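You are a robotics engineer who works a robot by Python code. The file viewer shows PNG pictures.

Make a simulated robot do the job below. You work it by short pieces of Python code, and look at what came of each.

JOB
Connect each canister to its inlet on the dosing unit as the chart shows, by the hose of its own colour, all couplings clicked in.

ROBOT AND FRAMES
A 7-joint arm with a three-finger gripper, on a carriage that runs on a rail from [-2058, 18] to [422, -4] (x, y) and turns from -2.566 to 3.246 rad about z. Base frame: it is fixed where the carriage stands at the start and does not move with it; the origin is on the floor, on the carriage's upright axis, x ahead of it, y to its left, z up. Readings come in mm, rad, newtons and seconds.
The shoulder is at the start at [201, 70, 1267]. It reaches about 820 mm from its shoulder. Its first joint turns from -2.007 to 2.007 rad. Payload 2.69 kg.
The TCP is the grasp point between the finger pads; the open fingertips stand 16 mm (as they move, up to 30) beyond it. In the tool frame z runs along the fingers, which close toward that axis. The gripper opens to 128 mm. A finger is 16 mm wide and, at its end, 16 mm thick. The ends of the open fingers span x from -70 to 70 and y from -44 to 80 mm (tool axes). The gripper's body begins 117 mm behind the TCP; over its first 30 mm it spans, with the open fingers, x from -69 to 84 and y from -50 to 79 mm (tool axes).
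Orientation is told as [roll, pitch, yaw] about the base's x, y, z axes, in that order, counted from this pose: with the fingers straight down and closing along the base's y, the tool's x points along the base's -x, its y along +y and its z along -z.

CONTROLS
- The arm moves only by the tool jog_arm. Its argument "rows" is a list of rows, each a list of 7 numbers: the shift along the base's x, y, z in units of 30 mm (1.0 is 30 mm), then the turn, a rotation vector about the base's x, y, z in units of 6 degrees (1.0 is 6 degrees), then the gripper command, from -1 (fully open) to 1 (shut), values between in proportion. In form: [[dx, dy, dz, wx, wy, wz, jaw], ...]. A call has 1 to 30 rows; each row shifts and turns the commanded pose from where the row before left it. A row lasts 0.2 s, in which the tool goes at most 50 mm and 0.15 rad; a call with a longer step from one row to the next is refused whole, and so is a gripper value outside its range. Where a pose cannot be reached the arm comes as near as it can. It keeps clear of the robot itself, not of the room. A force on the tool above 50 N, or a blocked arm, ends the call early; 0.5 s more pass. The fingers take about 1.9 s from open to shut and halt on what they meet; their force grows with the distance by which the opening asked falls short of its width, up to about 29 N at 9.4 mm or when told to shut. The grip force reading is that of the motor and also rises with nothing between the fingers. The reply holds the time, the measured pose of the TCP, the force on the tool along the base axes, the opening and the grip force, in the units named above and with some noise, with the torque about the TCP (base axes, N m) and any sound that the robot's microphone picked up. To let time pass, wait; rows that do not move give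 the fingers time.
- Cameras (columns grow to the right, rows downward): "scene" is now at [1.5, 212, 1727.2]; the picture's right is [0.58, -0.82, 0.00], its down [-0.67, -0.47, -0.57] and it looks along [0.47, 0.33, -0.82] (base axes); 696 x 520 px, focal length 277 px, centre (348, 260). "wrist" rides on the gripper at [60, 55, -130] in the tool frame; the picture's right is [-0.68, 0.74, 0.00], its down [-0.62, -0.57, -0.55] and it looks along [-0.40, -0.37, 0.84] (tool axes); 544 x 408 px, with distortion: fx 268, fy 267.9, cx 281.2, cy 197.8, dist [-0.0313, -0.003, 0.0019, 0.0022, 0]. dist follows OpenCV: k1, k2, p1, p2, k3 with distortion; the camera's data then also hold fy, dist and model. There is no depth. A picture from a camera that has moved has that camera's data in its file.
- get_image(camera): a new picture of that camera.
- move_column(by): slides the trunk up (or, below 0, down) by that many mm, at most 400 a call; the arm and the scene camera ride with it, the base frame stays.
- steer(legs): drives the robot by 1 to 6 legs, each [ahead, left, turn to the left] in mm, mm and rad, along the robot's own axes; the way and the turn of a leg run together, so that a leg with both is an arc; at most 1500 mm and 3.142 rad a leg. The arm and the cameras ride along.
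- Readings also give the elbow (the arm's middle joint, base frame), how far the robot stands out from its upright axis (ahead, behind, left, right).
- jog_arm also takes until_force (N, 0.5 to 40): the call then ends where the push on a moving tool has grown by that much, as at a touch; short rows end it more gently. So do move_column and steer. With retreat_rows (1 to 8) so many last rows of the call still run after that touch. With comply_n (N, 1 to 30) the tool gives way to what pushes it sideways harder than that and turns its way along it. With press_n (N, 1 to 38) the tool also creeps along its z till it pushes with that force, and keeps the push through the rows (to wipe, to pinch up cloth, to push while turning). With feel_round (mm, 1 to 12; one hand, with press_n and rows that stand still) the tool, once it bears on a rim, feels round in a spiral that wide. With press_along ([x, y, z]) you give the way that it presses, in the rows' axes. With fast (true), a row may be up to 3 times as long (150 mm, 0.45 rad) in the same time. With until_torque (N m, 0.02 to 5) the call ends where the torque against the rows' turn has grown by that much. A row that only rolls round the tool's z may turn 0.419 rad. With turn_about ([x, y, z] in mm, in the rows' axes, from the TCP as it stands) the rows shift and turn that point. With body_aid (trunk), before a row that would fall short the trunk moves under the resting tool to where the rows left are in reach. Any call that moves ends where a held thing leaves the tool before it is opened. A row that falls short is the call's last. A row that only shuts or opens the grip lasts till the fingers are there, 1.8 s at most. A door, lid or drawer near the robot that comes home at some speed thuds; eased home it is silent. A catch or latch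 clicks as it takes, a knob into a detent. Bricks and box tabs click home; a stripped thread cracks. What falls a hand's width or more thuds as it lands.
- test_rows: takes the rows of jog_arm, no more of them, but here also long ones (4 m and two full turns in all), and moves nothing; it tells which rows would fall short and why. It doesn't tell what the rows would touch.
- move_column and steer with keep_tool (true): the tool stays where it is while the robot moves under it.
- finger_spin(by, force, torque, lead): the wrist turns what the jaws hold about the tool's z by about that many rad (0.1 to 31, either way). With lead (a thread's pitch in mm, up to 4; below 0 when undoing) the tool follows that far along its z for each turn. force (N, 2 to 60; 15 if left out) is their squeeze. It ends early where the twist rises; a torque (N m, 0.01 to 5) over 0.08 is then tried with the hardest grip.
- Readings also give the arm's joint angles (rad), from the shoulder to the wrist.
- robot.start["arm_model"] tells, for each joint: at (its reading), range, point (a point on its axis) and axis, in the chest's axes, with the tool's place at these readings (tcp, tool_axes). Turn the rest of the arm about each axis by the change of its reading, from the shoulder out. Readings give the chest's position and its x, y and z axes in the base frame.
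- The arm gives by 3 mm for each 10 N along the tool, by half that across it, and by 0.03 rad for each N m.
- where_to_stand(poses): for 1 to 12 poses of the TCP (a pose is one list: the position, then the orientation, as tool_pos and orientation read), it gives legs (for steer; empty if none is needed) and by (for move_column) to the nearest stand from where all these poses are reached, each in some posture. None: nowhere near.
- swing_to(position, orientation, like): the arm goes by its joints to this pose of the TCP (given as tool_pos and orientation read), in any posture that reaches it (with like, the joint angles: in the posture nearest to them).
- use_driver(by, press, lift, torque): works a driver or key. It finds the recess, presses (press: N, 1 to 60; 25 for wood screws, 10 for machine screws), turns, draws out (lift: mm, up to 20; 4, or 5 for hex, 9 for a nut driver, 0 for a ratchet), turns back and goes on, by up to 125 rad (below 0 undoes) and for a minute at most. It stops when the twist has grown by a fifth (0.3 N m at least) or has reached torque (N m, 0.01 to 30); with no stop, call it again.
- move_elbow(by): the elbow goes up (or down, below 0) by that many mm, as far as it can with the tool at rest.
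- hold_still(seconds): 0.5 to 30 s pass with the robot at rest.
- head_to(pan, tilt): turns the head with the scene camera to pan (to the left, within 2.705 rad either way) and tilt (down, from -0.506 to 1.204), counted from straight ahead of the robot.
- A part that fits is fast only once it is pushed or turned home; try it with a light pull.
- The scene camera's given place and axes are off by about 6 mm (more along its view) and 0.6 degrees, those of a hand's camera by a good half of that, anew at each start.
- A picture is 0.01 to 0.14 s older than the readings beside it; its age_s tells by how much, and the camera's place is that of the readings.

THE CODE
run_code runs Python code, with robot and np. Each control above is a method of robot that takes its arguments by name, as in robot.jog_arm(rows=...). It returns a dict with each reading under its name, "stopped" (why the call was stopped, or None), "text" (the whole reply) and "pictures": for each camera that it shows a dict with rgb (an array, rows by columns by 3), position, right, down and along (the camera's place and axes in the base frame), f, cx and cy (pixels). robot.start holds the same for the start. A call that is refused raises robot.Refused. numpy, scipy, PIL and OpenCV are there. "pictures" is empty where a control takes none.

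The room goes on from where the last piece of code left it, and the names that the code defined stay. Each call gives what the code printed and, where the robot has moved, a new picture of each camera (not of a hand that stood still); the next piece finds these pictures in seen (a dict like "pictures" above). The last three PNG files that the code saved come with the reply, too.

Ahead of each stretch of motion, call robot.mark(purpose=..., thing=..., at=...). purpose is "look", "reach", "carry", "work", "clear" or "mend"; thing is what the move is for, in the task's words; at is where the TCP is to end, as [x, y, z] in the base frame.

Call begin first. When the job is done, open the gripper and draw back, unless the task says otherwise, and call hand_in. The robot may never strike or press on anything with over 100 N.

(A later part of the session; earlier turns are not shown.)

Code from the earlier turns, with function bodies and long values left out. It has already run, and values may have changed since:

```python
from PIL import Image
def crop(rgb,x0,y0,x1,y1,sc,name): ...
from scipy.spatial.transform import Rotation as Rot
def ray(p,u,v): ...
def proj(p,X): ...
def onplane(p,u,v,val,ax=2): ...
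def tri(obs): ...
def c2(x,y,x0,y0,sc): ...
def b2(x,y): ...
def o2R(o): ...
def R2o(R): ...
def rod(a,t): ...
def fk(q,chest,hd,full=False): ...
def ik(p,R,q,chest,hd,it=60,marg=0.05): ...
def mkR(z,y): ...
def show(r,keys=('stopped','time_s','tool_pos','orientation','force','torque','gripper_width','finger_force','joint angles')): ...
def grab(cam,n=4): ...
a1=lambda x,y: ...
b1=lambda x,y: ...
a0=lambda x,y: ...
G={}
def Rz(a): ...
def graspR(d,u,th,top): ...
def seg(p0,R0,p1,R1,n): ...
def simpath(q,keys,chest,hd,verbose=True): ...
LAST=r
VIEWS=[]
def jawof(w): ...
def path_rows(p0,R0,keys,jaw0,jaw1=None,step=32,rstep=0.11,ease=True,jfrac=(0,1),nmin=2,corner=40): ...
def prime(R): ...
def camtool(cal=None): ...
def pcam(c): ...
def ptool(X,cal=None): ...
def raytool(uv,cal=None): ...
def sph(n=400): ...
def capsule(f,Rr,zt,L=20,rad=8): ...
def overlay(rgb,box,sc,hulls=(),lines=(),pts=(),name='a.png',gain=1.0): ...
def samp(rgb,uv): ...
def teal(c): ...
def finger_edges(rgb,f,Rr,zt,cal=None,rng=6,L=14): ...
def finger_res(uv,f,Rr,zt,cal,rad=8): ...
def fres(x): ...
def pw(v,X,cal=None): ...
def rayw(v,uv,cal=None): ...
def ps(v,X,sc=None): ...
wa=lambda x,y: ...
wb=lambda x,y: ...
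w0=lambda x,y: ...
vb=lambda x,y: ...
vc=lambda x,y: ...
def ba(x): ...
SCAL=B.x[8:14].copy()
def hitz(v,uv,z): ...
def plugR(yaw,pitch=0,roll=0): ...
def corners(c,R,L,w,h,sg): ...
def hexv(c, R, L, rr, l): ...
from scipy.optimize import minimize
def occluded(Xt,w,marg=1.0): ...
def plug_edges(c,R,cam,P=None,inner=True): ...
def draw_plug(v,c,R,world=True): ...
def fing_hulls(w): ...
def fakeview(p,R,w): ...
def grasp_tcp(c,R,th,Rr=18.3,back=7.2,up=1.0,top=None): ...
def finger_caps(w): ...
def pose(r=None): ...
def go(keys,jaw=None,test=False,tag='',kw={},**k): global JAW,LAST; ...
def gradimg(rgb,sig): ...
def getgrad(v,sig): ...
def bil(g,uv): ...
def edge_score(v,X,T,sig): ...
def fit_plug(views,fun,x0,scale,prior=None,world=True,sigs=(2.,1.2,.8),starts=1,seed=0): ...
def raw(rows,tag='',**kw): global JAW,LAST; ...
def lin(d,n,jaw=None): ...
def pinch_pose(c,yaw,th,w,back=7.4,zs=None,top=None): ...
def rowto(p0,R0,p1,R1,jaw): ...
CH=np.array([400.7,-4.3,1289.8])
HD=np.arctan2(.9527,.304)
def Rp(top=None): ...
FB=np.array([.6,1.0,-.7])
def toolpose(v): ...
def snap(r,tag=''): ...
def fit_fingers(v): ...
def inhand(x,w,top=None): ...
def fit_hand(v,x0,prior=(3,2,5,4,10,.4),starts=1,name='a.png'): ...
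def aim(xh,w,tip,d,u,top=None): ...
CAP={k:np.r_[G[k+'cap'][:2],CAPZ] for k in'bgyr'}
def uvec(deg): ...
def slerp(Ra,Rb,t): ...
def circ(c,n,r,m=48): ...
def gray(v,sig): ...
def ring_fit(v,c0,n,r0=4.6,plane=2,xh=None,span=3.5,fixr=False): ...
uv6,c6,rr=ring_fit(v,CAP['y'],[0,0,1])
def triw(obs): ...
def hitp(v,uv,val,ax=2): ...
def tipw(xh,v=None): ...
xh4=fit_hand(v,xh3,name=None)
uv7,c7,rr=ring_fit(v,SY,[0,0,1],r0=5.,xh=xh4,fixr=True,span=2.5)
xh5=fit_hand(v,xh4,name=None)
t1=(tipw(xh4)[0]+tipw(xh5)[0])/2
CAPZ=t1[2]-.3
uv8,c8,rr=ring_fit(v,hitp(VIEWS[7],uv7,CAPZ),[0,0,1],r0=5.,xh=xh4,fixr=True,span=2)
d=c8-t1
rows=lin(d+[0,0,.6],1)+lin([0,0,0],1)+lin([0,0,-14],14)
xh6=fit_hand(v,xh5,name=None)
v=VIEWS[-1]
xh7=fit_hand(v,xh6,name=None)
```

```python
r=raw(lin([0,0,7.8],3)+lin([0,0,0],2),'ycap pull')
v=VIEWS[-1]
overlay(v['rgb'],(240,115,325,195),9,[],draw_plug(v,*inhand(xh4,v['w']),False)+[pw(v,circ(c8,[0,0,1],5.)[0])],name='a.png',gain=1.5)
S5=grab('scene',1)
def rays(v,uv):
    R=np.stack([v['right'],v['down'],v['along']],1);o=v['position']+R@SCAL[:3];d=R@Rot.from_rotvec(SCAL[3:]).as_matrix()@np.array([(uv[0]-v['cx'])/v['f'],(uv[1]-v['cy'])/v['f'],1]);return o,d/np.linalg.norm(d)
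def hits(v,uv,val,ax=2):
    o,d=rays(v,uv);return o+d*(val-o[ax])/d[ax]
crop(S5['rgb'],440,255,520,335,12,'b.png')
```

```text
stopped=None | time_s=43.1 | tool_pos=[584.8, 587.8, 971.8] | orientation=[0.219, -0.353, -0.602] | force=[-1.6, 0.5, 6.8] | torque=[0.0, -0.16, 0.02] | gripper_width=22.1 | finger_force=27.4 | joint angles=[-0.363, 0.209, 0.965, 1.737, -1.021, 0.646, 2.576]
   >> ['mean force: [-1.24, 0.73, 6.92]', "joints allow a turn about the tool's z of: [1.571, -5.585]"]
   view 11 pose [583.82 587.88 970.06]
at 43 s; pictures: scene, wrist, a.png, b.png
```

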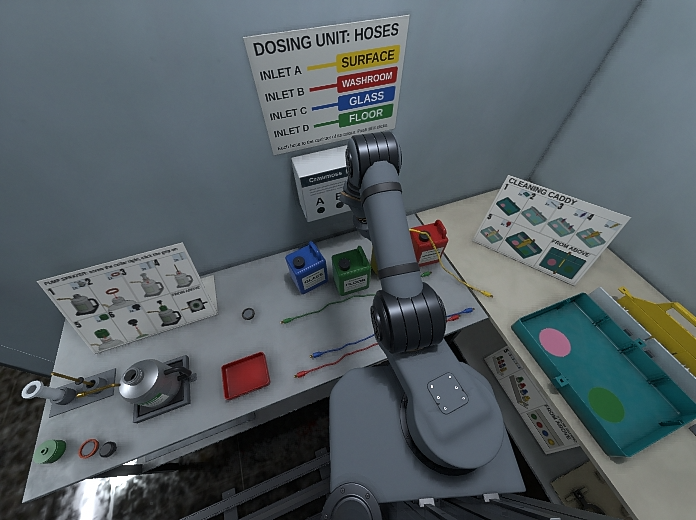

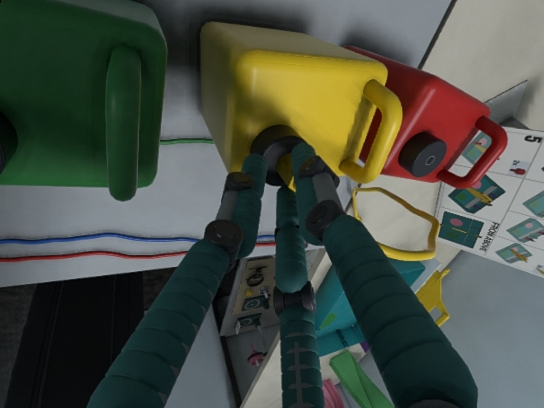

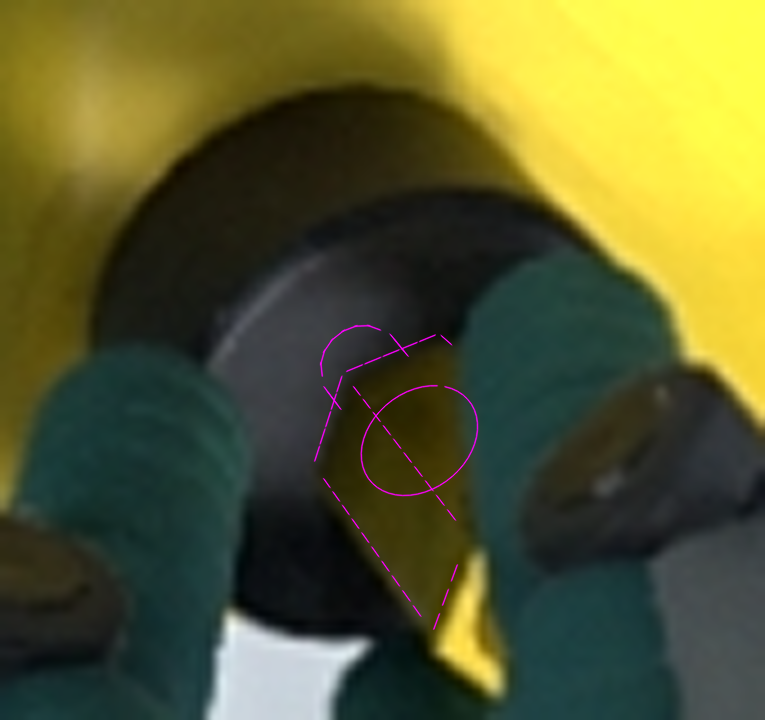

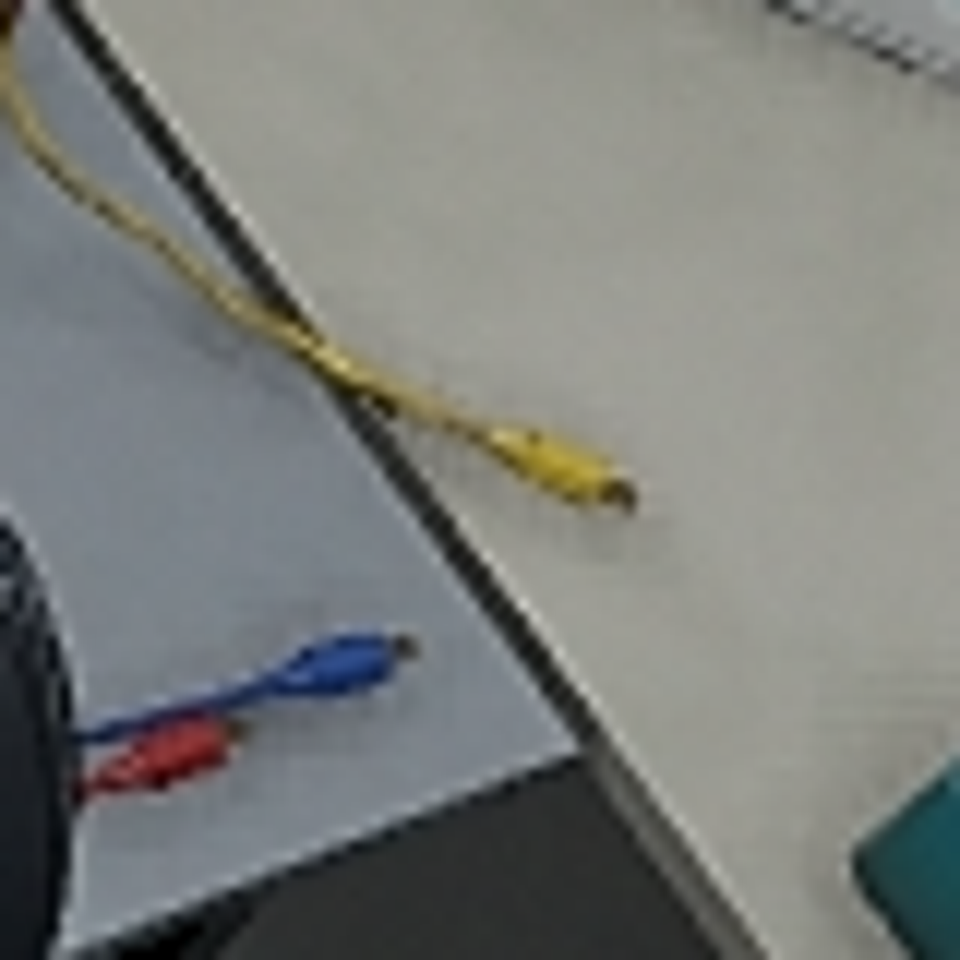

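```python
r=raw(lin([0.5,0,4.8],2)+lin([0,0,0],2),'ycap pull2')
a=hits(S5,c2(555,465,440,255,12),770);b=hits(S5,c2(635,497,440,255,12),770);c_=hits(S5,c2(490,440,440,255,12),770);print(a,b,c_,np.degrees(np.arctan2(*(b-c_)[1::-1])))
print(hits(S5,c2(355,662,440,255,12),770),hits(S5,c2(185,752,440,255,12),770),G['b far'],G['r far'])
```

```text
stopped=None | time_s=44.0 | tool_pos=[583.9, 588.7, 973.0] | orientation=[0.205, -0.34, -0.596] | force=[-2.6, 1.2, -8.0] | torque=[0.07, 0.24, -0.01] | gripper_width=22.1 | finger_force=27.5 | joint angles=[-0.351, 0.209, 0.955, 1.742, -0.986, 0.634, 2.536]
   >> ['mean force: [-1.86, 0.91, -6.43]', "joints allow a turn about the tool's z of: [1.571, -5.585]"]
   view 12 pose [584.25 588.89 972.39]
[932.71 359.68 770.  ] [949.33 340.61 770.  ] [918.81 375.04 770.  ] -48.43695649804281
[830.94 324.33 770.  ] [764.37 317.78 770.  ] [826.42 323.17 771.43] [763.12 318.33 771.41]
at 44 s; pictures: scene, wrist
```

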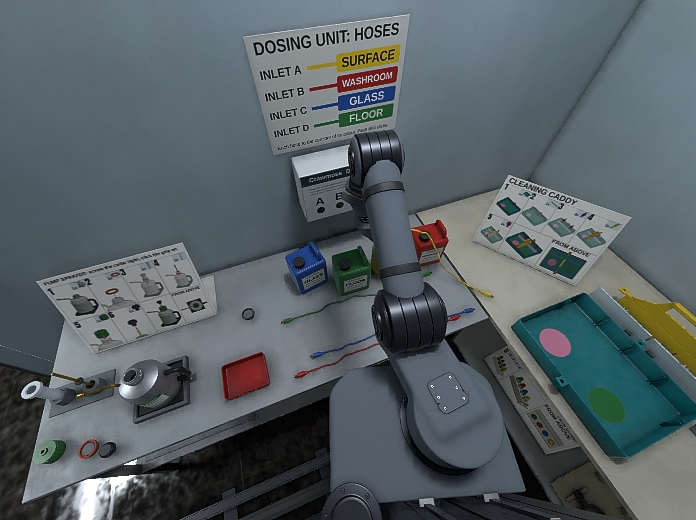

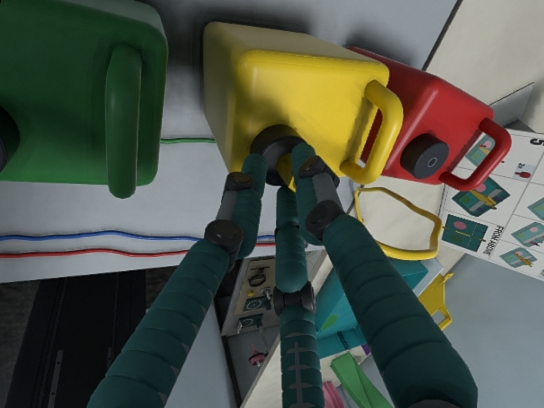

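```python
S6=grab('scene',1);v=VIEWS[-1]
crop(S6['rgb'],400,210,510,320,9,'a.png');crop(v['rgb'],335,165,455,275,9,'b.png')
```

```text
at 44 s; pictures: a.png, b.png
```

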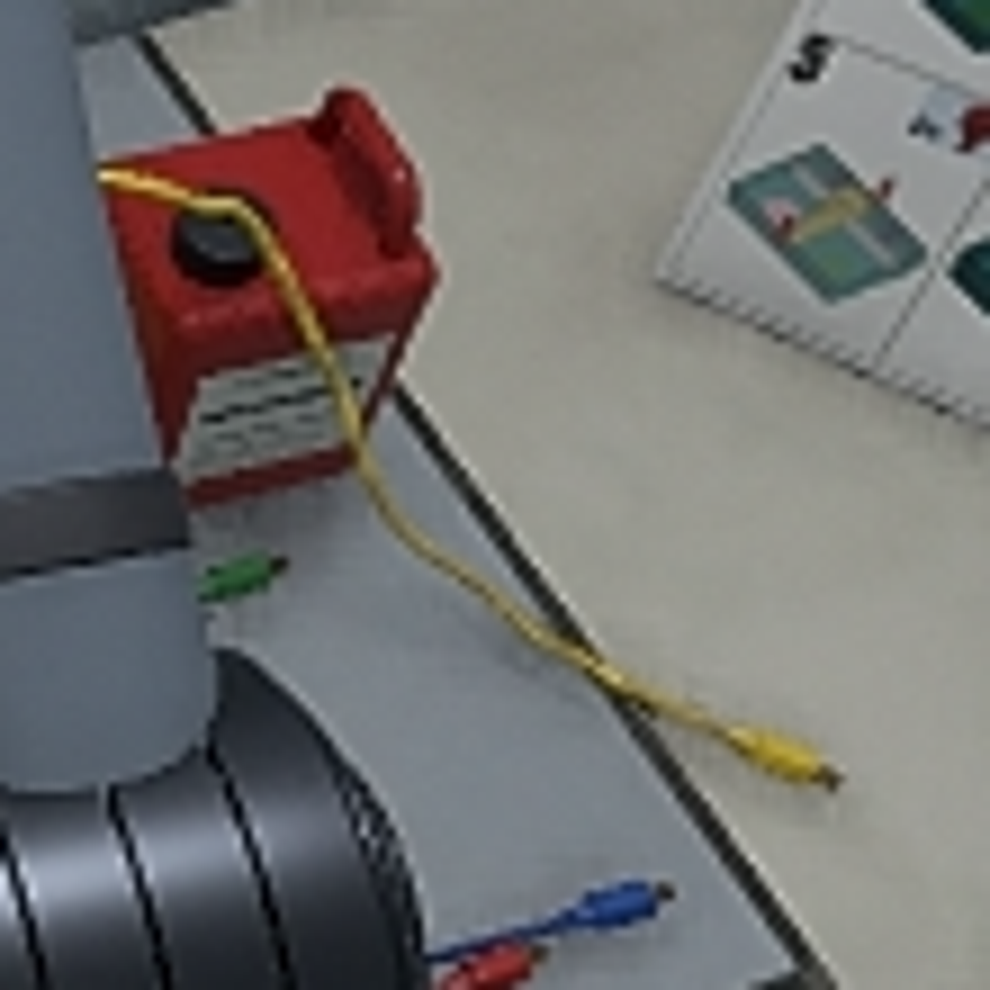

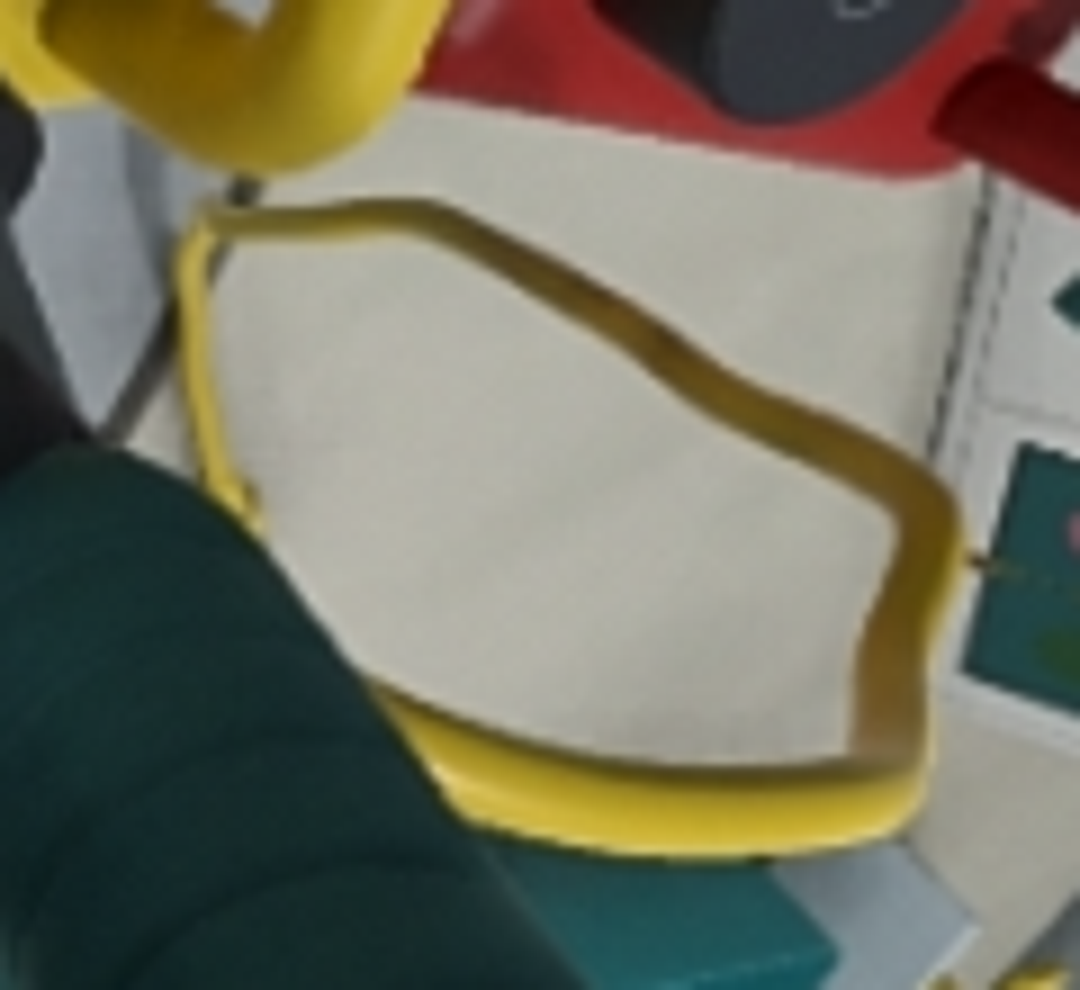

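```python
def dens(P,n=12):
    P=np.array(P,float);return np.vstack([np.linspace(a,b,n,endpoint=False) for a,b in zip(P[:-1],P[1:])]+[P[-1:]])
sc_=[(100,175),(150,184),(200,205),(240,207),(275,260),(320,345),(350,410),(370,475),(405,535),(470,580),(540,635),(620,680),(735,737)]
wr_=[(680,812),(880,800),(890,700),(900,630),(930,520),(840,450),(720,395),(620,320),(420,218),(300,225),(205,228),(195,280),(200,380),(222,485)]
wd=dens([c2(*q,335,165,9) for q in wr_]);o2,D2=rayw(v,wd)
for q in sc_:
    o1,d1=rays(S6,c2(*q,400,210,9));n=np.cross(d1,D2);n/=np.linalg.norm(n,axis=1)[:,None];e=n@(o2-o1)
    idx=[i for i in range(len(e)-1) if e[i]*e[i+1]<0] or [int(np.argmin(np.abs(e)))]
    out=[]
    for i in idx:
        t=np.linalg.lstsq(np.stack([d1,-D2[i]],1),o2-o1,rcond=None)[0];out.append((np.round(o1+d1*t[0]).tolist(),round(i/12,1),round(abs(e[i]),1)))
    print(q,out)
```

```text
(100, 175) [([671.0, 578.0, 1025.0], 0.9, np.float64(0.3)), ([681.0, 591.0, 1007.0], 4.6, np.float64(0.2))]
(150, 184) [([697.0, 581.0, 1006.0], 3.6, np.float64(0.1)), ([700.0, 583.0, 1003.0], 4.1, np.float64(0.2))]
(200, 205) [([713.0, 567.0, 1002.0], 2.9, np.float64(0.0)), ([719.0, 574.0, 992.0], 4.2, np.float64(0.5))]
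(240, 207) [([734.0, 569.0, 990.0], 4.0, np.float64(2.0))]
(275, 260) [([729.0, 536.0, 996.0], 0.4, np.float64(1.3)), ([750.0, 557.0, 964.0], 5.3, np.float64(0.9))]
(320, 345) [([773.0, 540.0, 919.0], 7.2, np.float64(1.6))]
(350, 410) [([788.0, 526.0, 884.0], 7.8, np.float64(2.2))]
(370, 475) [([795.0, 508.0, 856.0], 8.9, np.float64(0.8))]
(405, 535) [([809.0, 489.0, 829.0], 9.8, np.float64(1.2)), ([791.0, 475.0, 859.0], 12.2, np.float64(0.2))]
(470, 580) [([838.0, 470.0, 803.0], 9.8, np.float64(0.2)), ([819.0, 457.0, 835.0], 12.1, np.float64(0.3))]
(540, 635) [([871.0, 448.0, 771.0], 9.9, np.float64(1.4)), ([858.0, 440.0, 791.0], 11.3, np.float64(0.2))]
(620, 680) [([911.0, 427.0, 741.0], 9.8, np.float64(1.3)), ([883.0, 411.0, 783.0], 12.2, np.float64(0.5))]
(735, 737) [([971.0, 397.0, 698.0], 9.4, np.float64(1.4))]
at 44 s; pictures: none, as the robot has not moved
```

```python
def visfrac(tcp,Rg,w,c,R):
    ct=(c-tcp)@Rg;R_=Rg.T@R;A,T,pt=plug_edges(ct,R_,camtool()[0]);return (~occluded(ct+A@R_.T,w)).mean()
fc=np.array([930,359,770.]);fyaw=np.radians(-48);fR=plugR(fyaw)
tcp,Rg=pinch_pose(fc,fyaw,43,14,back=18)
print(tcp);dd=fR[:,0]
for up in(10,20,35,50,70):print(up,[round(visfrac(tcp-dd*b+[0,0,up],Rg,36,fc,fR),2) for b in(0,10,20,35,50,70)])
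ims=[]
for off,w in((-dd*50+[0,0,45],36),(-dd*10+[0,0,12],30),([0,0,0],14)):
    fv=fakeview(tcp+off,Rg,w);overlay(np.zeros((408,544,3),np.uint8),(220,90,350,220),3,fing_hulls(w),draw_plug(fv,fc,fR),name='/tmp/t.png');ims.append(np.array(Image.open('/tmp/t.png')))
Image.fromarray(np.hstack(ims)).save('b.png')
p,R=pose();hov=tcp-dd*55+[0,0,50]
keys=[(p-R[:,2]*65,R),(np.array([640,480,1060.]),slerp(R,Rg,.3)),(np.array([810,420,960.]),slerp(R,Rg,.85)),(hov,Rg)]
simpath(np.array(LAST['joint angles']),[('k',a,b) for a,b in keys],CH+FB,HD)
go(keys,test=True,step=34,rstep=.13)
```

```text
[910.51 380.64 790.93]
10 [np.float64(0.89), np.float64(0.99), np.float64(1.0), np.float64(1.0), np.float64(1.0), np.float64(1.0)]
20 [np.float64(0.76), np.float64(0.9), np.float64(0.98), np.float64(1.0), np.float64(1.0), np.float64(1.0)]
35 [np.float64(0.41), np.float64(0.63), np.float64(0.84), np.float64(0.98), np.float64(1.0), np.float64(1.0)]
50 [np.float64(0.06), np.float64(0.35), np.float64(0.55), np.float64(0.87), np.float64(1.0), np.float64(1.0)]
70 [np.float64(0.22), np.float64(0.15), np.float64(0.29), np.float64(0.61), np.float64(0.88), np.float64(1.0)]
  k          [-0.37  0.17  0.79  1.77 -0.87  0.77  2.37] err 0.000 rot 0 trav 0.7
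  k          [-0.11  0.13  0.62  1.96 -0.72  0.87  1.3 ] err 0.000 rot 43 trav 2.0
  k          [ 0.17  0.03  1.22  1.4  -1.11  1.21 -0.08] err 0.000 rot 78 trav 3.6
  k          [ 0.23  0.01  1.84  0.55 -1.26  1.43 -0.66] err 0.000 rot 21 trav 2.5
24 rows; every row is in reach
at 44 s; pictures: scene, wrist, t.png, b.png
```

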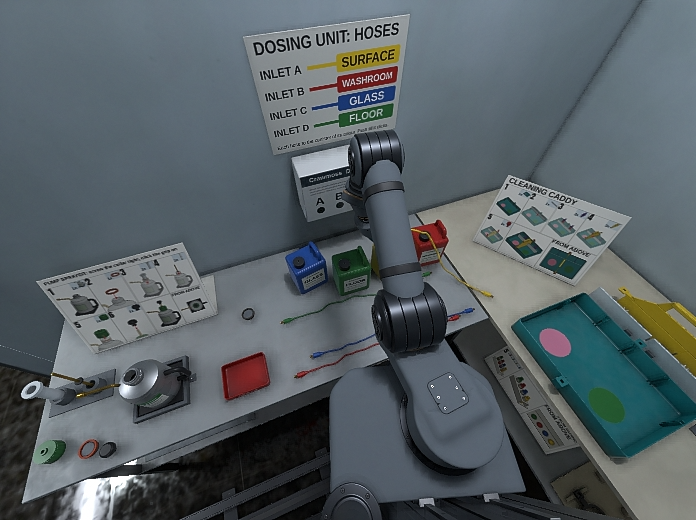

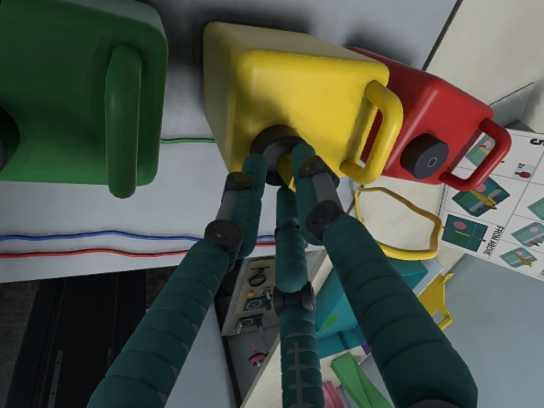

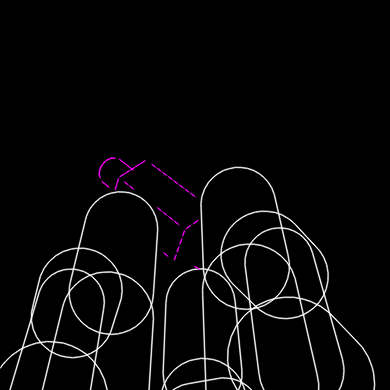

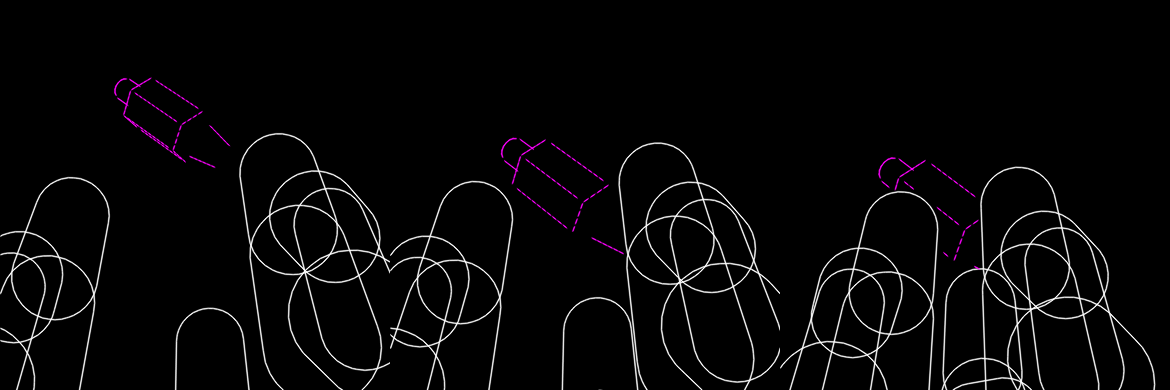

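```python
p,R=pose()
robot.mark(purpose='clear',thing='yellow hose coupling on the canister',at=[float(a) for a in p-R[:,2]*65])
r=raw([[0,0,-1.5/30,0,0,0,jawof(36)],[0]*6+[jawof(36)]],'ycap open')
p,R=pose();hov=tcp-dd*45+[0,0,50]
robot.mark(purpose='reach',thing='yellow hose, free plug',at=[float(a) for a in tcp])
keys=[(p-R[:,2]*70,R),(np.array([640,480,1070.]),slerp(R,Rg,.3)),(np.array([810,420,1020.]),slerp(R,Rg,.85)),(hov+[0,0,120],Rg)]
r=go(keys,step=32,rstep=.13,tag='yfar high')
S7=grab('scene',1)
v=VIEWS[-1];overlay(v['rgb'],(220,30,420,230),5,[],draw_plug(v,fc,fR),name='a.png')
```

```text
stopped=None | time_s=44.8 | tool_pos=[584.6, 589.0, 973.7] | orientation=[0.206, -0.348, -0.596] | force=[-0.6, -0.2, 0.1] | torque=[0.0, 0.01, -0.05] | gripper_width=35.7 | finger_force=0.0 | joint angles=[-0.353, 0.208, 0.958, 1.735, -0.991, 0.646, 2.534]
   >> ["joints allow a turn about the tool's z of: [1.571, -5.585]"]
   view 13 pose [585.96 587.99 972.23]
stopped=None | time_s=49.7 | tool_pos=[880.5, 412.0, 963.8] | orientation=[-0.49, 0.685, 1.596] | force=[0.0, 0.6, -0.3] | torque=[-0.02, 0.02, 0.01] | gripper_width=35.7 | finger_force=0.1 | joint angles=[0.236, 0.028, 1.328, 1.201, -1.269, 1.307, -0.511]
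   >> ["joints allow a turn about the tool's z of: [4.189, -2.443]"]
   view 14 err [ 0.57 -1.31  0.43] [ 0.02  0.13 -0.42] read-cam [-0.48 -0.77  2.45]
at 50 s; pictures: scene, wrist, a.png
```

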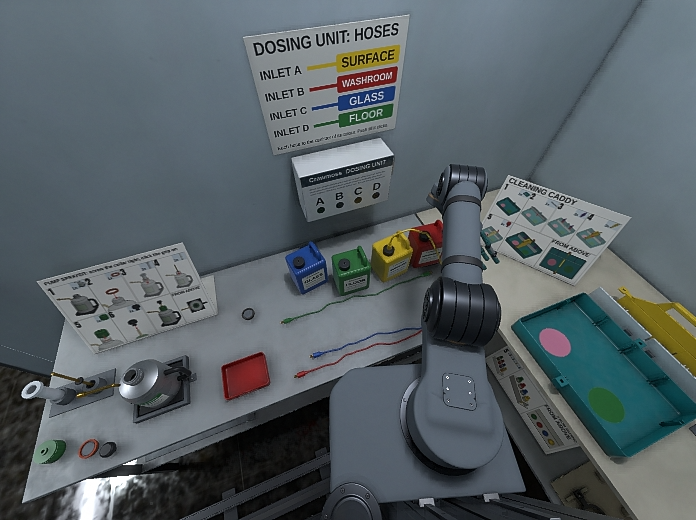

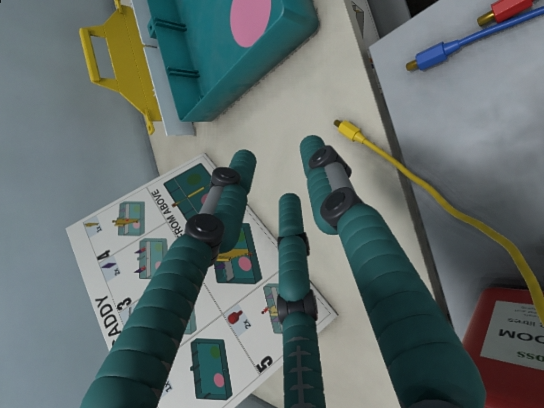

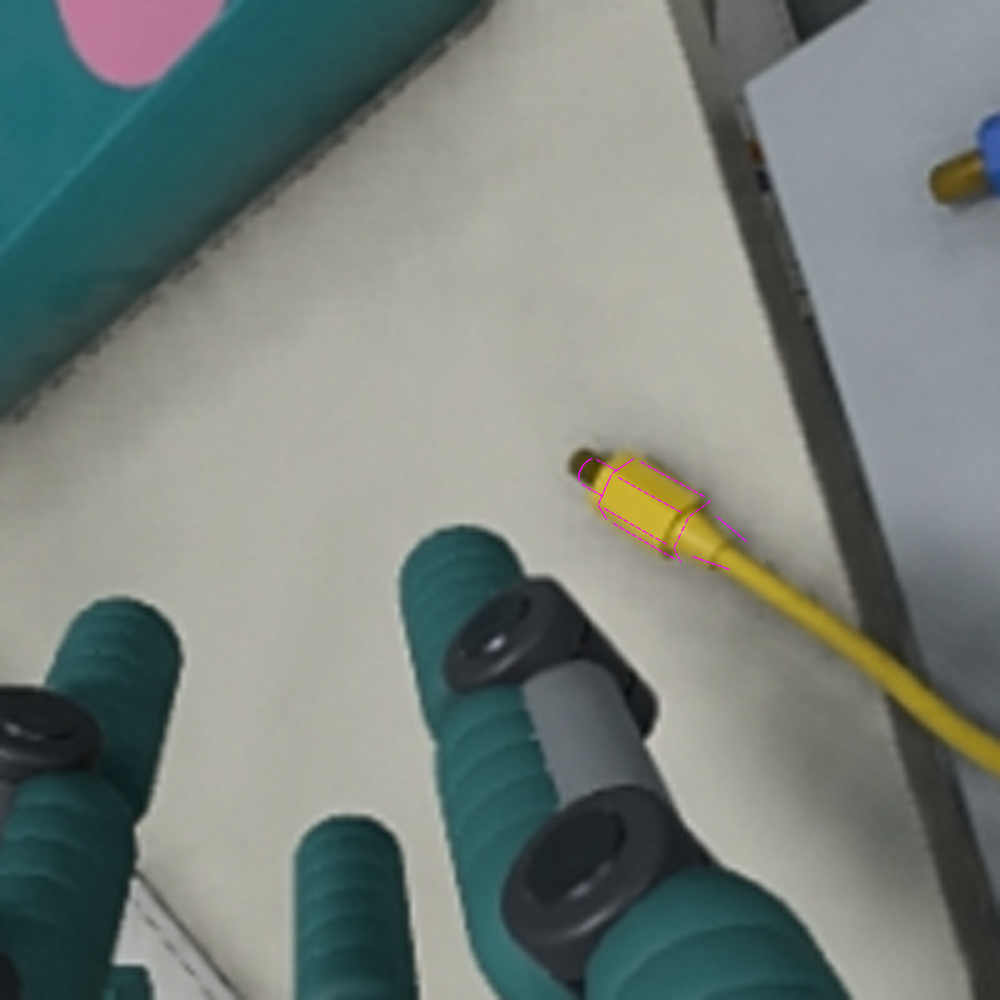

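```python
def fit_lying(views,c0,yaw0,zpri=3.,starts=4,free=False,name='a.png'):
    x,sc=fit_plug(views,lambda x:(x[:3],plugR(x[3],x[5],x[4])),[*c0,yaw0,0,0],[1,1,1,.03,.08,.02],prior=np.array([8,8,zpri,.2,.4,.15 if free else .01]),starts=starts)
    print('plug',x[:3],'yaw %.1f roll %.1f pitch %.1f score %.2f'%(*np.degrees(x[3:]),sc))
    if name:
        ims=[]
        for v in views[-2:]:
            u=pw(v,x[:3])[0];x0=int(np.clip(u[0]-32,0,544-64));y0=int(np.clip(u[1]-32,0,408-64))
            overlay(v['rgb'],(x0,y0,x0+64,y0+64),9,[],draw_plug(v,x[:3],plugR(x[3],x[5],x[4])),name=name,gain=1.2);ims.append(np.array(Image.open(name)))
        Image.fromarray(np.hstack(ims)).save(name)
    return x
r=robot.move_column(by=-120);LAST=r;show(r);snap(r,'yfar hover');print(r['chest position'],pose()[0])
xf=fit_lying([VIEWS[14],VIEWS[15]],fc+[2,-2,0],fyaw,free=True)
```

```text
stopped=None | time_s=51.7 | tool_pos=[880.8, 410.6, 843.4] | orientation=[-0.49, 0.684, 1.596] | force=[-0.8, 0.4, 0.1] | torque=[0.01, -0.03, 0.02] | gripper_width=35.7 | finger_force=0.1 | joint angles=[0.257, 0.002, 1.325, 1.208, -1.265, 1.306, -0.504]
[401.3, -3.6, 1171.7] [881.08 412.66 844.04]
plug [932.43 356.94 771.16] yaw -52.1 roll 1.5 pitch 0.1 score 4.56
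at 52 s; pictures: scene, wrist, a.png
```

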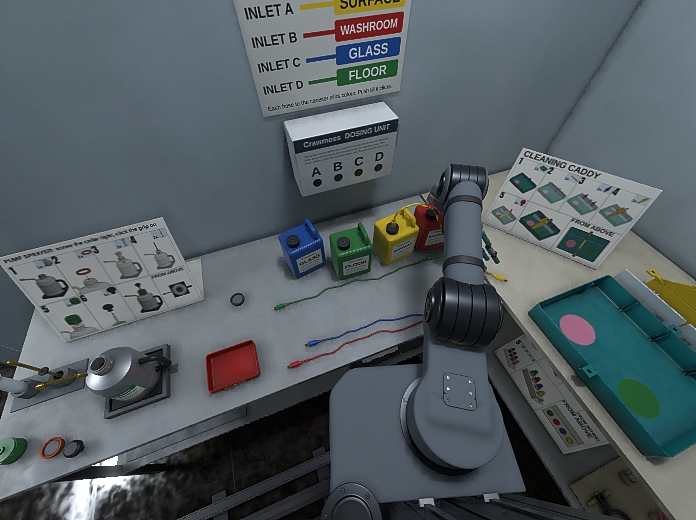

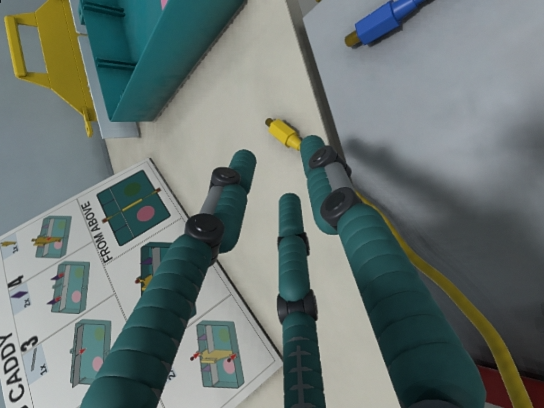

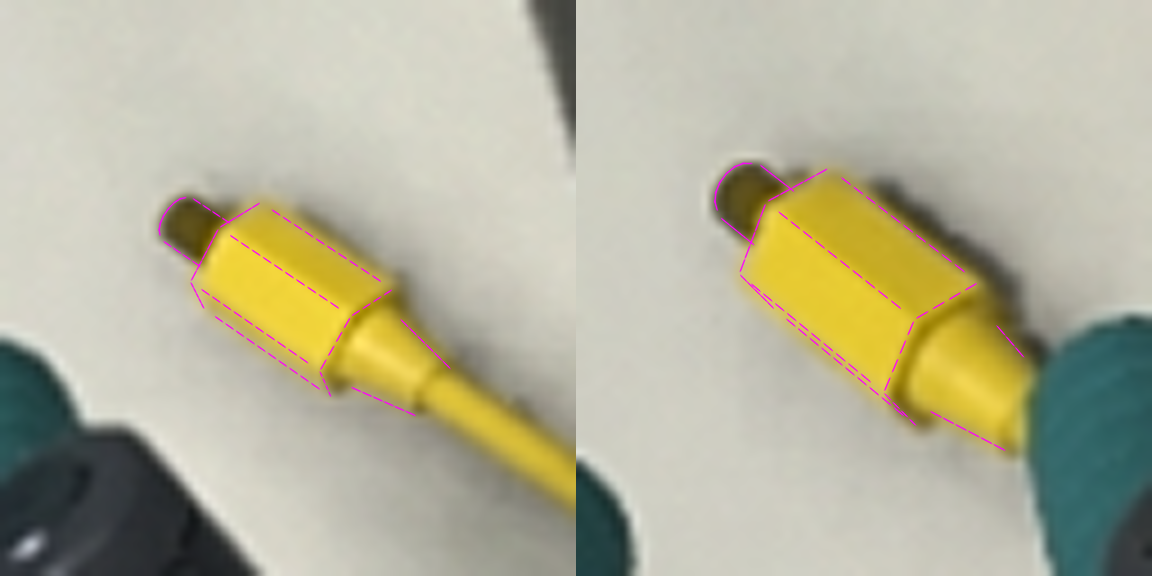

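```python
fc=xf[:3];fyaw=xf[3]
p,R=pose();p1,R1=pinch_pose(fc,fyaw,43,26,back=19.8,zs=fc[2]+5)
r=go([(p1,R1)],jaw=jawof(26),step=16,tag='yfar low')
xf=fit_lying([VIEWS[14],VIEWS[15],VIEWS[16]],fc,fyaw,free=True,starts=1)
xf1=fit_lying([VIEWS[16]],xf[:3],xf[3],zpri=.3,starts=1,name=None)
```

```text
stopped=None | time_s=53.5 | tool_pos=[914.0, 377.7, 798.6] | orientation=[-0.489, 0.685, 1.541] | force=[-0.3, -0.4, -0.3] | torque=[0.0, 0.0, -0.02] | gripper_width=25.7 | finger_force=0.0 | joint angles=[0.312, 0.035, 1.482, 1.047, -1.281, 1.293, -0.518]
   >> ["joints allow a turn about the tool's z of: [4.189, -2.443]"]
   view 16 err [-1.09  0.03  0.8 ] [-0.04  0.18  0.51] read-cam [ 0.38 -2.06 -1.18]
plug [929.31 358.6  774.78] yaw -51.7 roll -1.5 pitch 0.2 score 4.56
plug [929.54 358.82 774.77] yaw -51.9 roll -1.1 pitch 0.1 score 4.91
at 54 s; pictures: scene, wrist, a.png
```

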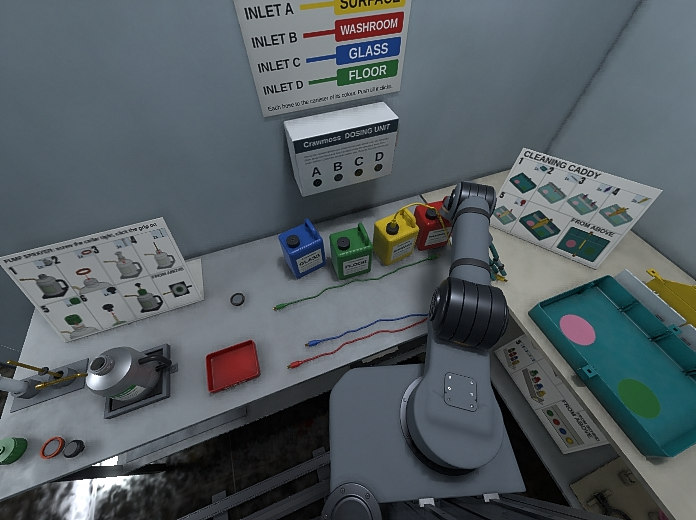

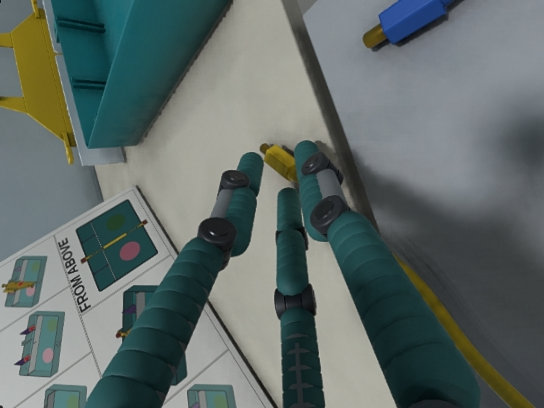

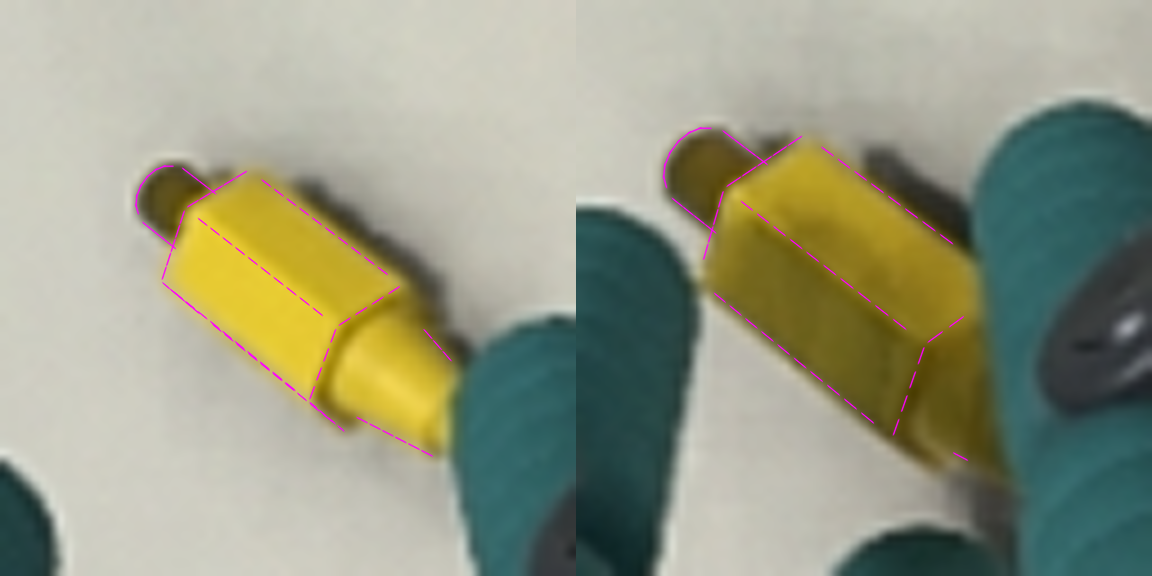

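```python
def pinchpt(v=None,top=None):
    v=v or VIEWS[-1];p,R=toolpose(v);return p+R@Rp(top)@[0,-(v['w']/2+8)/2,21.9]
print(pinchpt())
r=raw(lin([0,0,-11],13),'yfar touch',until_force=2.5);q=pinchpt();print(q)
xf1=fit_lying([VIEWS[-1]],np.r_[xf[:2],q[2]],xf[3],zpri=.2,starts=4)
print('back,lat',(xf1[:3]-q)@plugR(xf1[3]))
```

```text
[919.08 372.76 777.21]
stopped=stopped in row 7: the force on the tool changed by as much as was asked; the commanded pose now lies on the row's line, as far along as the tool got | time_s=55.5 | tool_pos=[914.5, 379.2, 794.3] | orientation=[-0.489, 0.685, 1.541] | force=[0.4, -0.9, 0.7] | torque=[-0.02, 0.03, -0.01] | gripper_width=25.7 | finger_force=0.0 | joint angles=[0.312, 0.035, 1.506, 1.014, -1.279, 1.3, -0.529]
   >> ["joints allow a turn about the tool's z of: [4.189, -2.443]", "stopped in row 7: the force on the tool changed by as much as was asked; the commanded pose now lies on the row's line, as far along as the tool got"]
   view 17 pose [914.18 380.75 794.26]
[919.63 373.75 771.68]
plug [932.21 357.34 771.76] yaw -52.6 roll -1.2 pitch -0.3 score 5.01
back,lat [20.68  0.03  0.08]
at 55 s; pictures: scene, wrist, a.png
```

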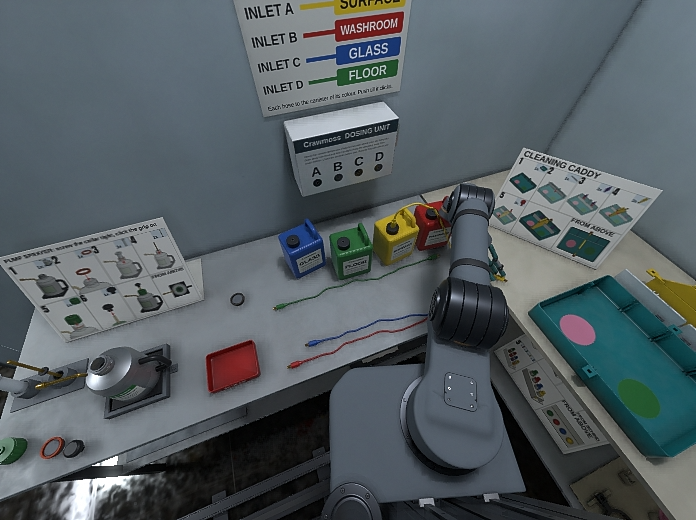

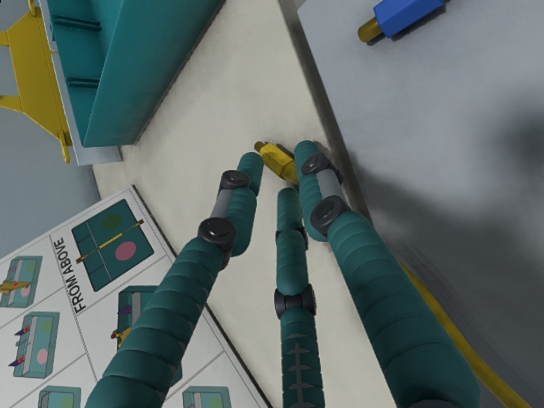

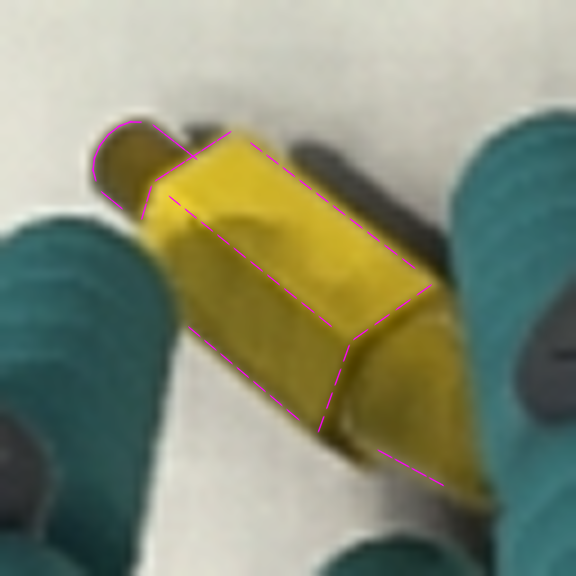

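```python
dd=plugR(xf1[3])[:,0]
rows=lin(dd*1.3+[0,0,-1.2],1,jawof(19))+lin([0,0,-.7],1,jawof(19))+[[0]*6+[1]]*3
r=raw(rows,'yfar pinched')
xh=fit_hand(VIEWS[-1],[18,0,43,0,0,0],name=None)
def hand_overlay(v,xh,name='a.png',extra=(),box=(235,115,325,205),gain=1.3):
    overlay(v['rgb'],box,10,[],draw_plug(v,*inhand(xh,v['w']),False)+list(extra),name=name,gain=gain)
hand_overlay(VIEWS[-1],xh);fit_fingers(VIEWS[-1])
```

```text
stopped=None | time_s=57.0 | tool_pos=[915.1, 377.9, 791.8] | orientation=[-0.487, 0.685, 1.532] | force=[0.1, -0.5, -0.5] | torque=[-0.02, 0.0, -0.01] | gripper_width=14.3 | finger_force=28.6 | joint angles=[0.316, 0.037, 1.515, 0.995, -1.276, 1.309, -0.541]
   >> ['mean force: [0.09, -0.08, -0.17]', "joints allow a turn about the tool's z of: [4.189, -2.443]"]
   view 18 pose [916.38 378.83 793.24]
hand fit back,h,theta,yaw,roll,lat [16.69 -0.57 44.83 -1.48 -0.29 -0.23] score 4.74 tip(tool) [18.47 -9.2  50.72]
1 15 R 14.38 (nominal 15.15) tip 28.91
2 26 R 14.44 (nominal 15.15) tip 28.52
3 19 R 14.73 (nominal 15.15) tip 28.73
at 57 s; pictures: scene, wrist, a.png
```

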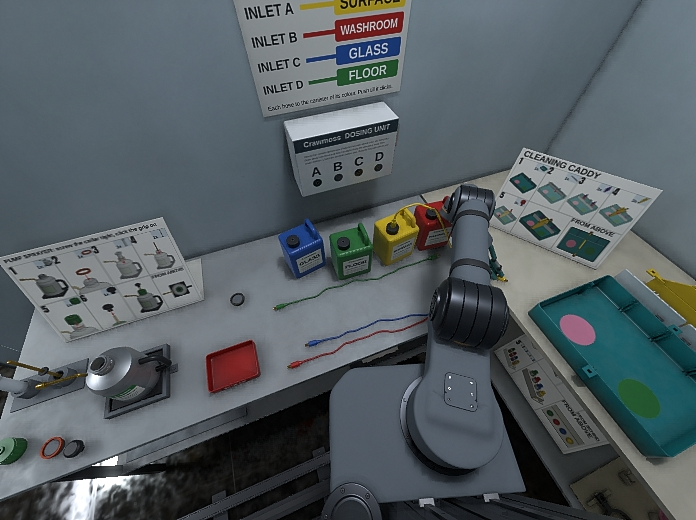

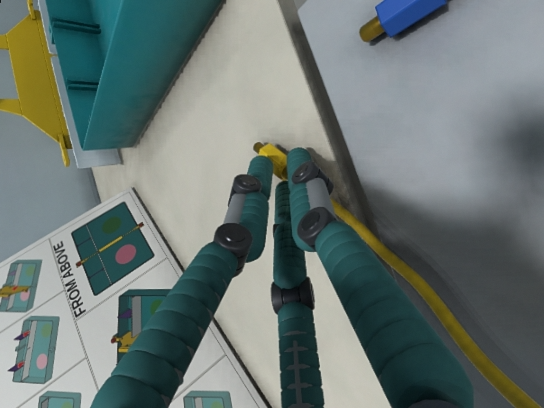

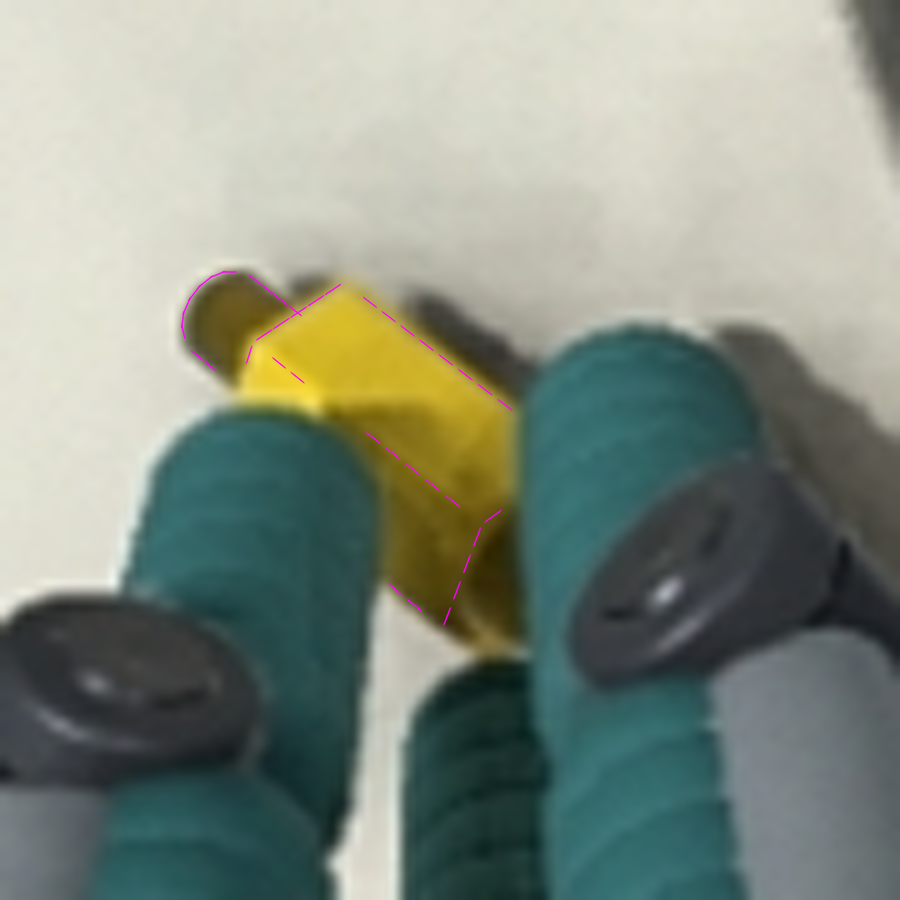

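```python
def zsph(Rr): return float(np.interp(Rr,[10,14.5,18.4,23,27],[20,20.8,21.6,21.9,22.1]))
def inhand(x,w,top=None):
    P_=Rp(top);th=np.radians(x[2]);d=np.array([0,np.sin(th),np.cos(th)]);u=np.array([0,np.cos(th),-np.sin(th)]);Rr=w/2+7.35
    R=np.stack([d,np.cross(u,d),u],1)@Rz(np.radians(x[3]));q=np.array([x[5],-Rr/2,zsph(Rr)])+u*x[1]
    return P_@(q+R[:,0]*x[0]),P_@R@rod([1.,0,0],np.radians(x[4]))
xh=fit_hand(VIEWS[18],[17.8,0,43,0,0,0],prior=(1,1.5,4,4,10,.4),name=None)
# --- quasi-static hose model (lengths in mm, weight 1 per mm)
NS=22;HL=545.;SL=HL/NS;TZ=762.
CANS={'b':(307,660,10),'g':(455,598,-3),'y':(628,602,8),'r':(787,608,-6)}
def boxes():
    B=[]
    for k,(x,y,a) in CANS.items():
        Rb=Rz(np.radians(a));c=np.array([x,y,0.])
        B+=[(c+[0,0,840],Rb,np.array([57,48,79.])),(c+Rb@[40,0,0]+[0,0,935],Rb,np.array([7,36,22.])),(np.r_[CAP[k][:2],925],Rb,np.array([16,16,13.]))]
    B.append((np.array([515,820,1103.]),np.eye(3),np.array([159,64,98.])));return B
BX=boxes()
def chain(z,p0,R0):
    Rs=Rot.from_rotvec(z.reshape(-1,3)).as_matrix();R=R0;P=[p0];F=[]
    for i in range(NS+1):
        F.append(R);R=R@Rs[i]
        if i<NS:P.append(P[-1]+R[:,0]*SL)
    P.append(P[-1]+R[:,0]*30)
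    return np.array(P),np.array(F),R
def rod_energy(z,p0,R0,end,EI,stick):
    P,F,Re=chain(z,p0,R0);w=z.reshape(-1,3);k=np.ones((NS+1,1))*np.array([.8,1,1])*EI/SL;k[[0,-1]]*=2
    m=np.full(NS+2,SL);m[-1]=120.;E=.5*(k*w*w).sum()+(m*P[:,2]).sum();Gd=np.zeros_like(P);Gd[:,2]=m;kc=25.
    pen=np.maximum(TZ+5-P[:,2],0);E+=.5*kc*(pen**2).sum();Gd[:,2]-=kc*pen
    for c,Rb,h in BX:
        q=(P-c)@Rb;d=np.abs(q)-h+6;o=np.maximum(d,0);n=np.linalg.norm(o,axis=1);sd=n+np.minimum(d.max(1),0)-10;mm=sd<0
        if mm.any():
            g=np.where((n>0)[:,None],o/(n[:,None]+1e-9),np.eye(3)[d.argmax(1)])*np.sign(q);E+=.5*kc*(sd[mm]**2).sum();Gd[mm]+=kc*sd[mm,None]*(g[mm]@Rb.T)
    Tq=np.zeros(3)
    if end is not None:
        e=P[-2]-end[0];E+=.5*30*e@e;Gd[-2]+=30*e;rv=Rot.from_matrix(Re@end[1].T).as_rotvec();E+=.5*3e5*rv@rv;Tq=3e5*rv
    if stick is not None:
        P0,mu=stick;on=np.where(P0[:,2]<TZ+6)[0];d=(P-P0)[on,:2];n=np.sqrt((d*d).sum(1)+1);f=mu*(m[on]+(60*(on==on.min()) if len(on) else 0));E+=(f*n).sum();Gd[on,:2]+=f[:,None]*d/n[:,None]
    Fs=np.cumsum(Gd[::-1],0)[::-1];Ms=np.cumsum(np.cross(P,Gd)[::-1],0)[::-1]
    M=Ms[1:]-np.cross(P[:-1],Fs[1:])+Tq;Ml=np.einsum('nij,ni->nj',F,M)
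    c1=np.cross(w,Ml);g=Ml-.5*c1+np.cross(w,c1)/6+k*w
    return E/1e4,g.ravel()/1e4
def relax(z,p0,R0,end,EI,stick=None,it=400): return minimize(rod_energy,z,args=(p0,R0,end,EI,stick),jac=True,method='L-BFGS-B',options=dict(maxiter=it,ftol=1e-12,gtol=1e-4,maxcor=30)).x
pc=np.r_[601.5,587.6,938+37.];Rc=np.stack([[0,0,1],[0,1,0],[-1,0,0]],1).astype(float)
p,R=pose();c,Rh=inhand(xh,14.3);endR=R@Rh;endp=p+R@c-endR[:,0]*25
import time;t0=time.time()
obs=np.array([[671,578,1025],[700,583,1003],[750,557,964],[773,540,919],[788,526,884],[795,508,856],[809,489,829],[838,470,803],[858,440,788],[883,411,780.]])
ZZ={}
for Lg in(60,80,100,130):
    z=np.zeros((NS+1,3));z[:6,1]=.42;z[12:18,1]=-.16;z[0,0]=-.5;z=relax(z.ravel(),pc,Rc,(endp,endR),Lg**3,it=1500);P=chain(z,pc,Rc)[0];ZZ[Lg]=z
    D=dens(P,8);print(Lg,'apex',P[:,2].max().round(),'dist',np.round([np.linalg.norm(D-o,axis=1).min() for o in obs]),P[-2]-endp)
print(time.time()-t0)
```

```text
hand fit back,h,theta,yaw,roll,lat [17.46 -1.31 44.72 -1.42 -0.29 -0.24] score 4.73 tip(tool) [18.43 -9.2  50.74]
60 apex 991.0 dist [ 57.  69. 101. 118. 122.  92.  64.  38.  22.  15.] [ 0.31 -0.44 -5.22]
80 apex 998.0 dist [40. 42. 72. 87. 95. 88. 64. 38. 23. 15.] [ 0.35 -0.31 -5.19]
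100 apex 1009.0 dist [24. 25. 46. 56. 62. 62. 56. 37. 25. 16.] [ 1.11 -1.03 -5.29]
130 apex 1023.0 dist [ 6. 15.  9. 12. 15. 20. 23. 16. 18. 16.] [ 1.75 -1.26 -6.6 ]
1.746119499206543
at 57 s; pictures: none, as the robot has not moved
```

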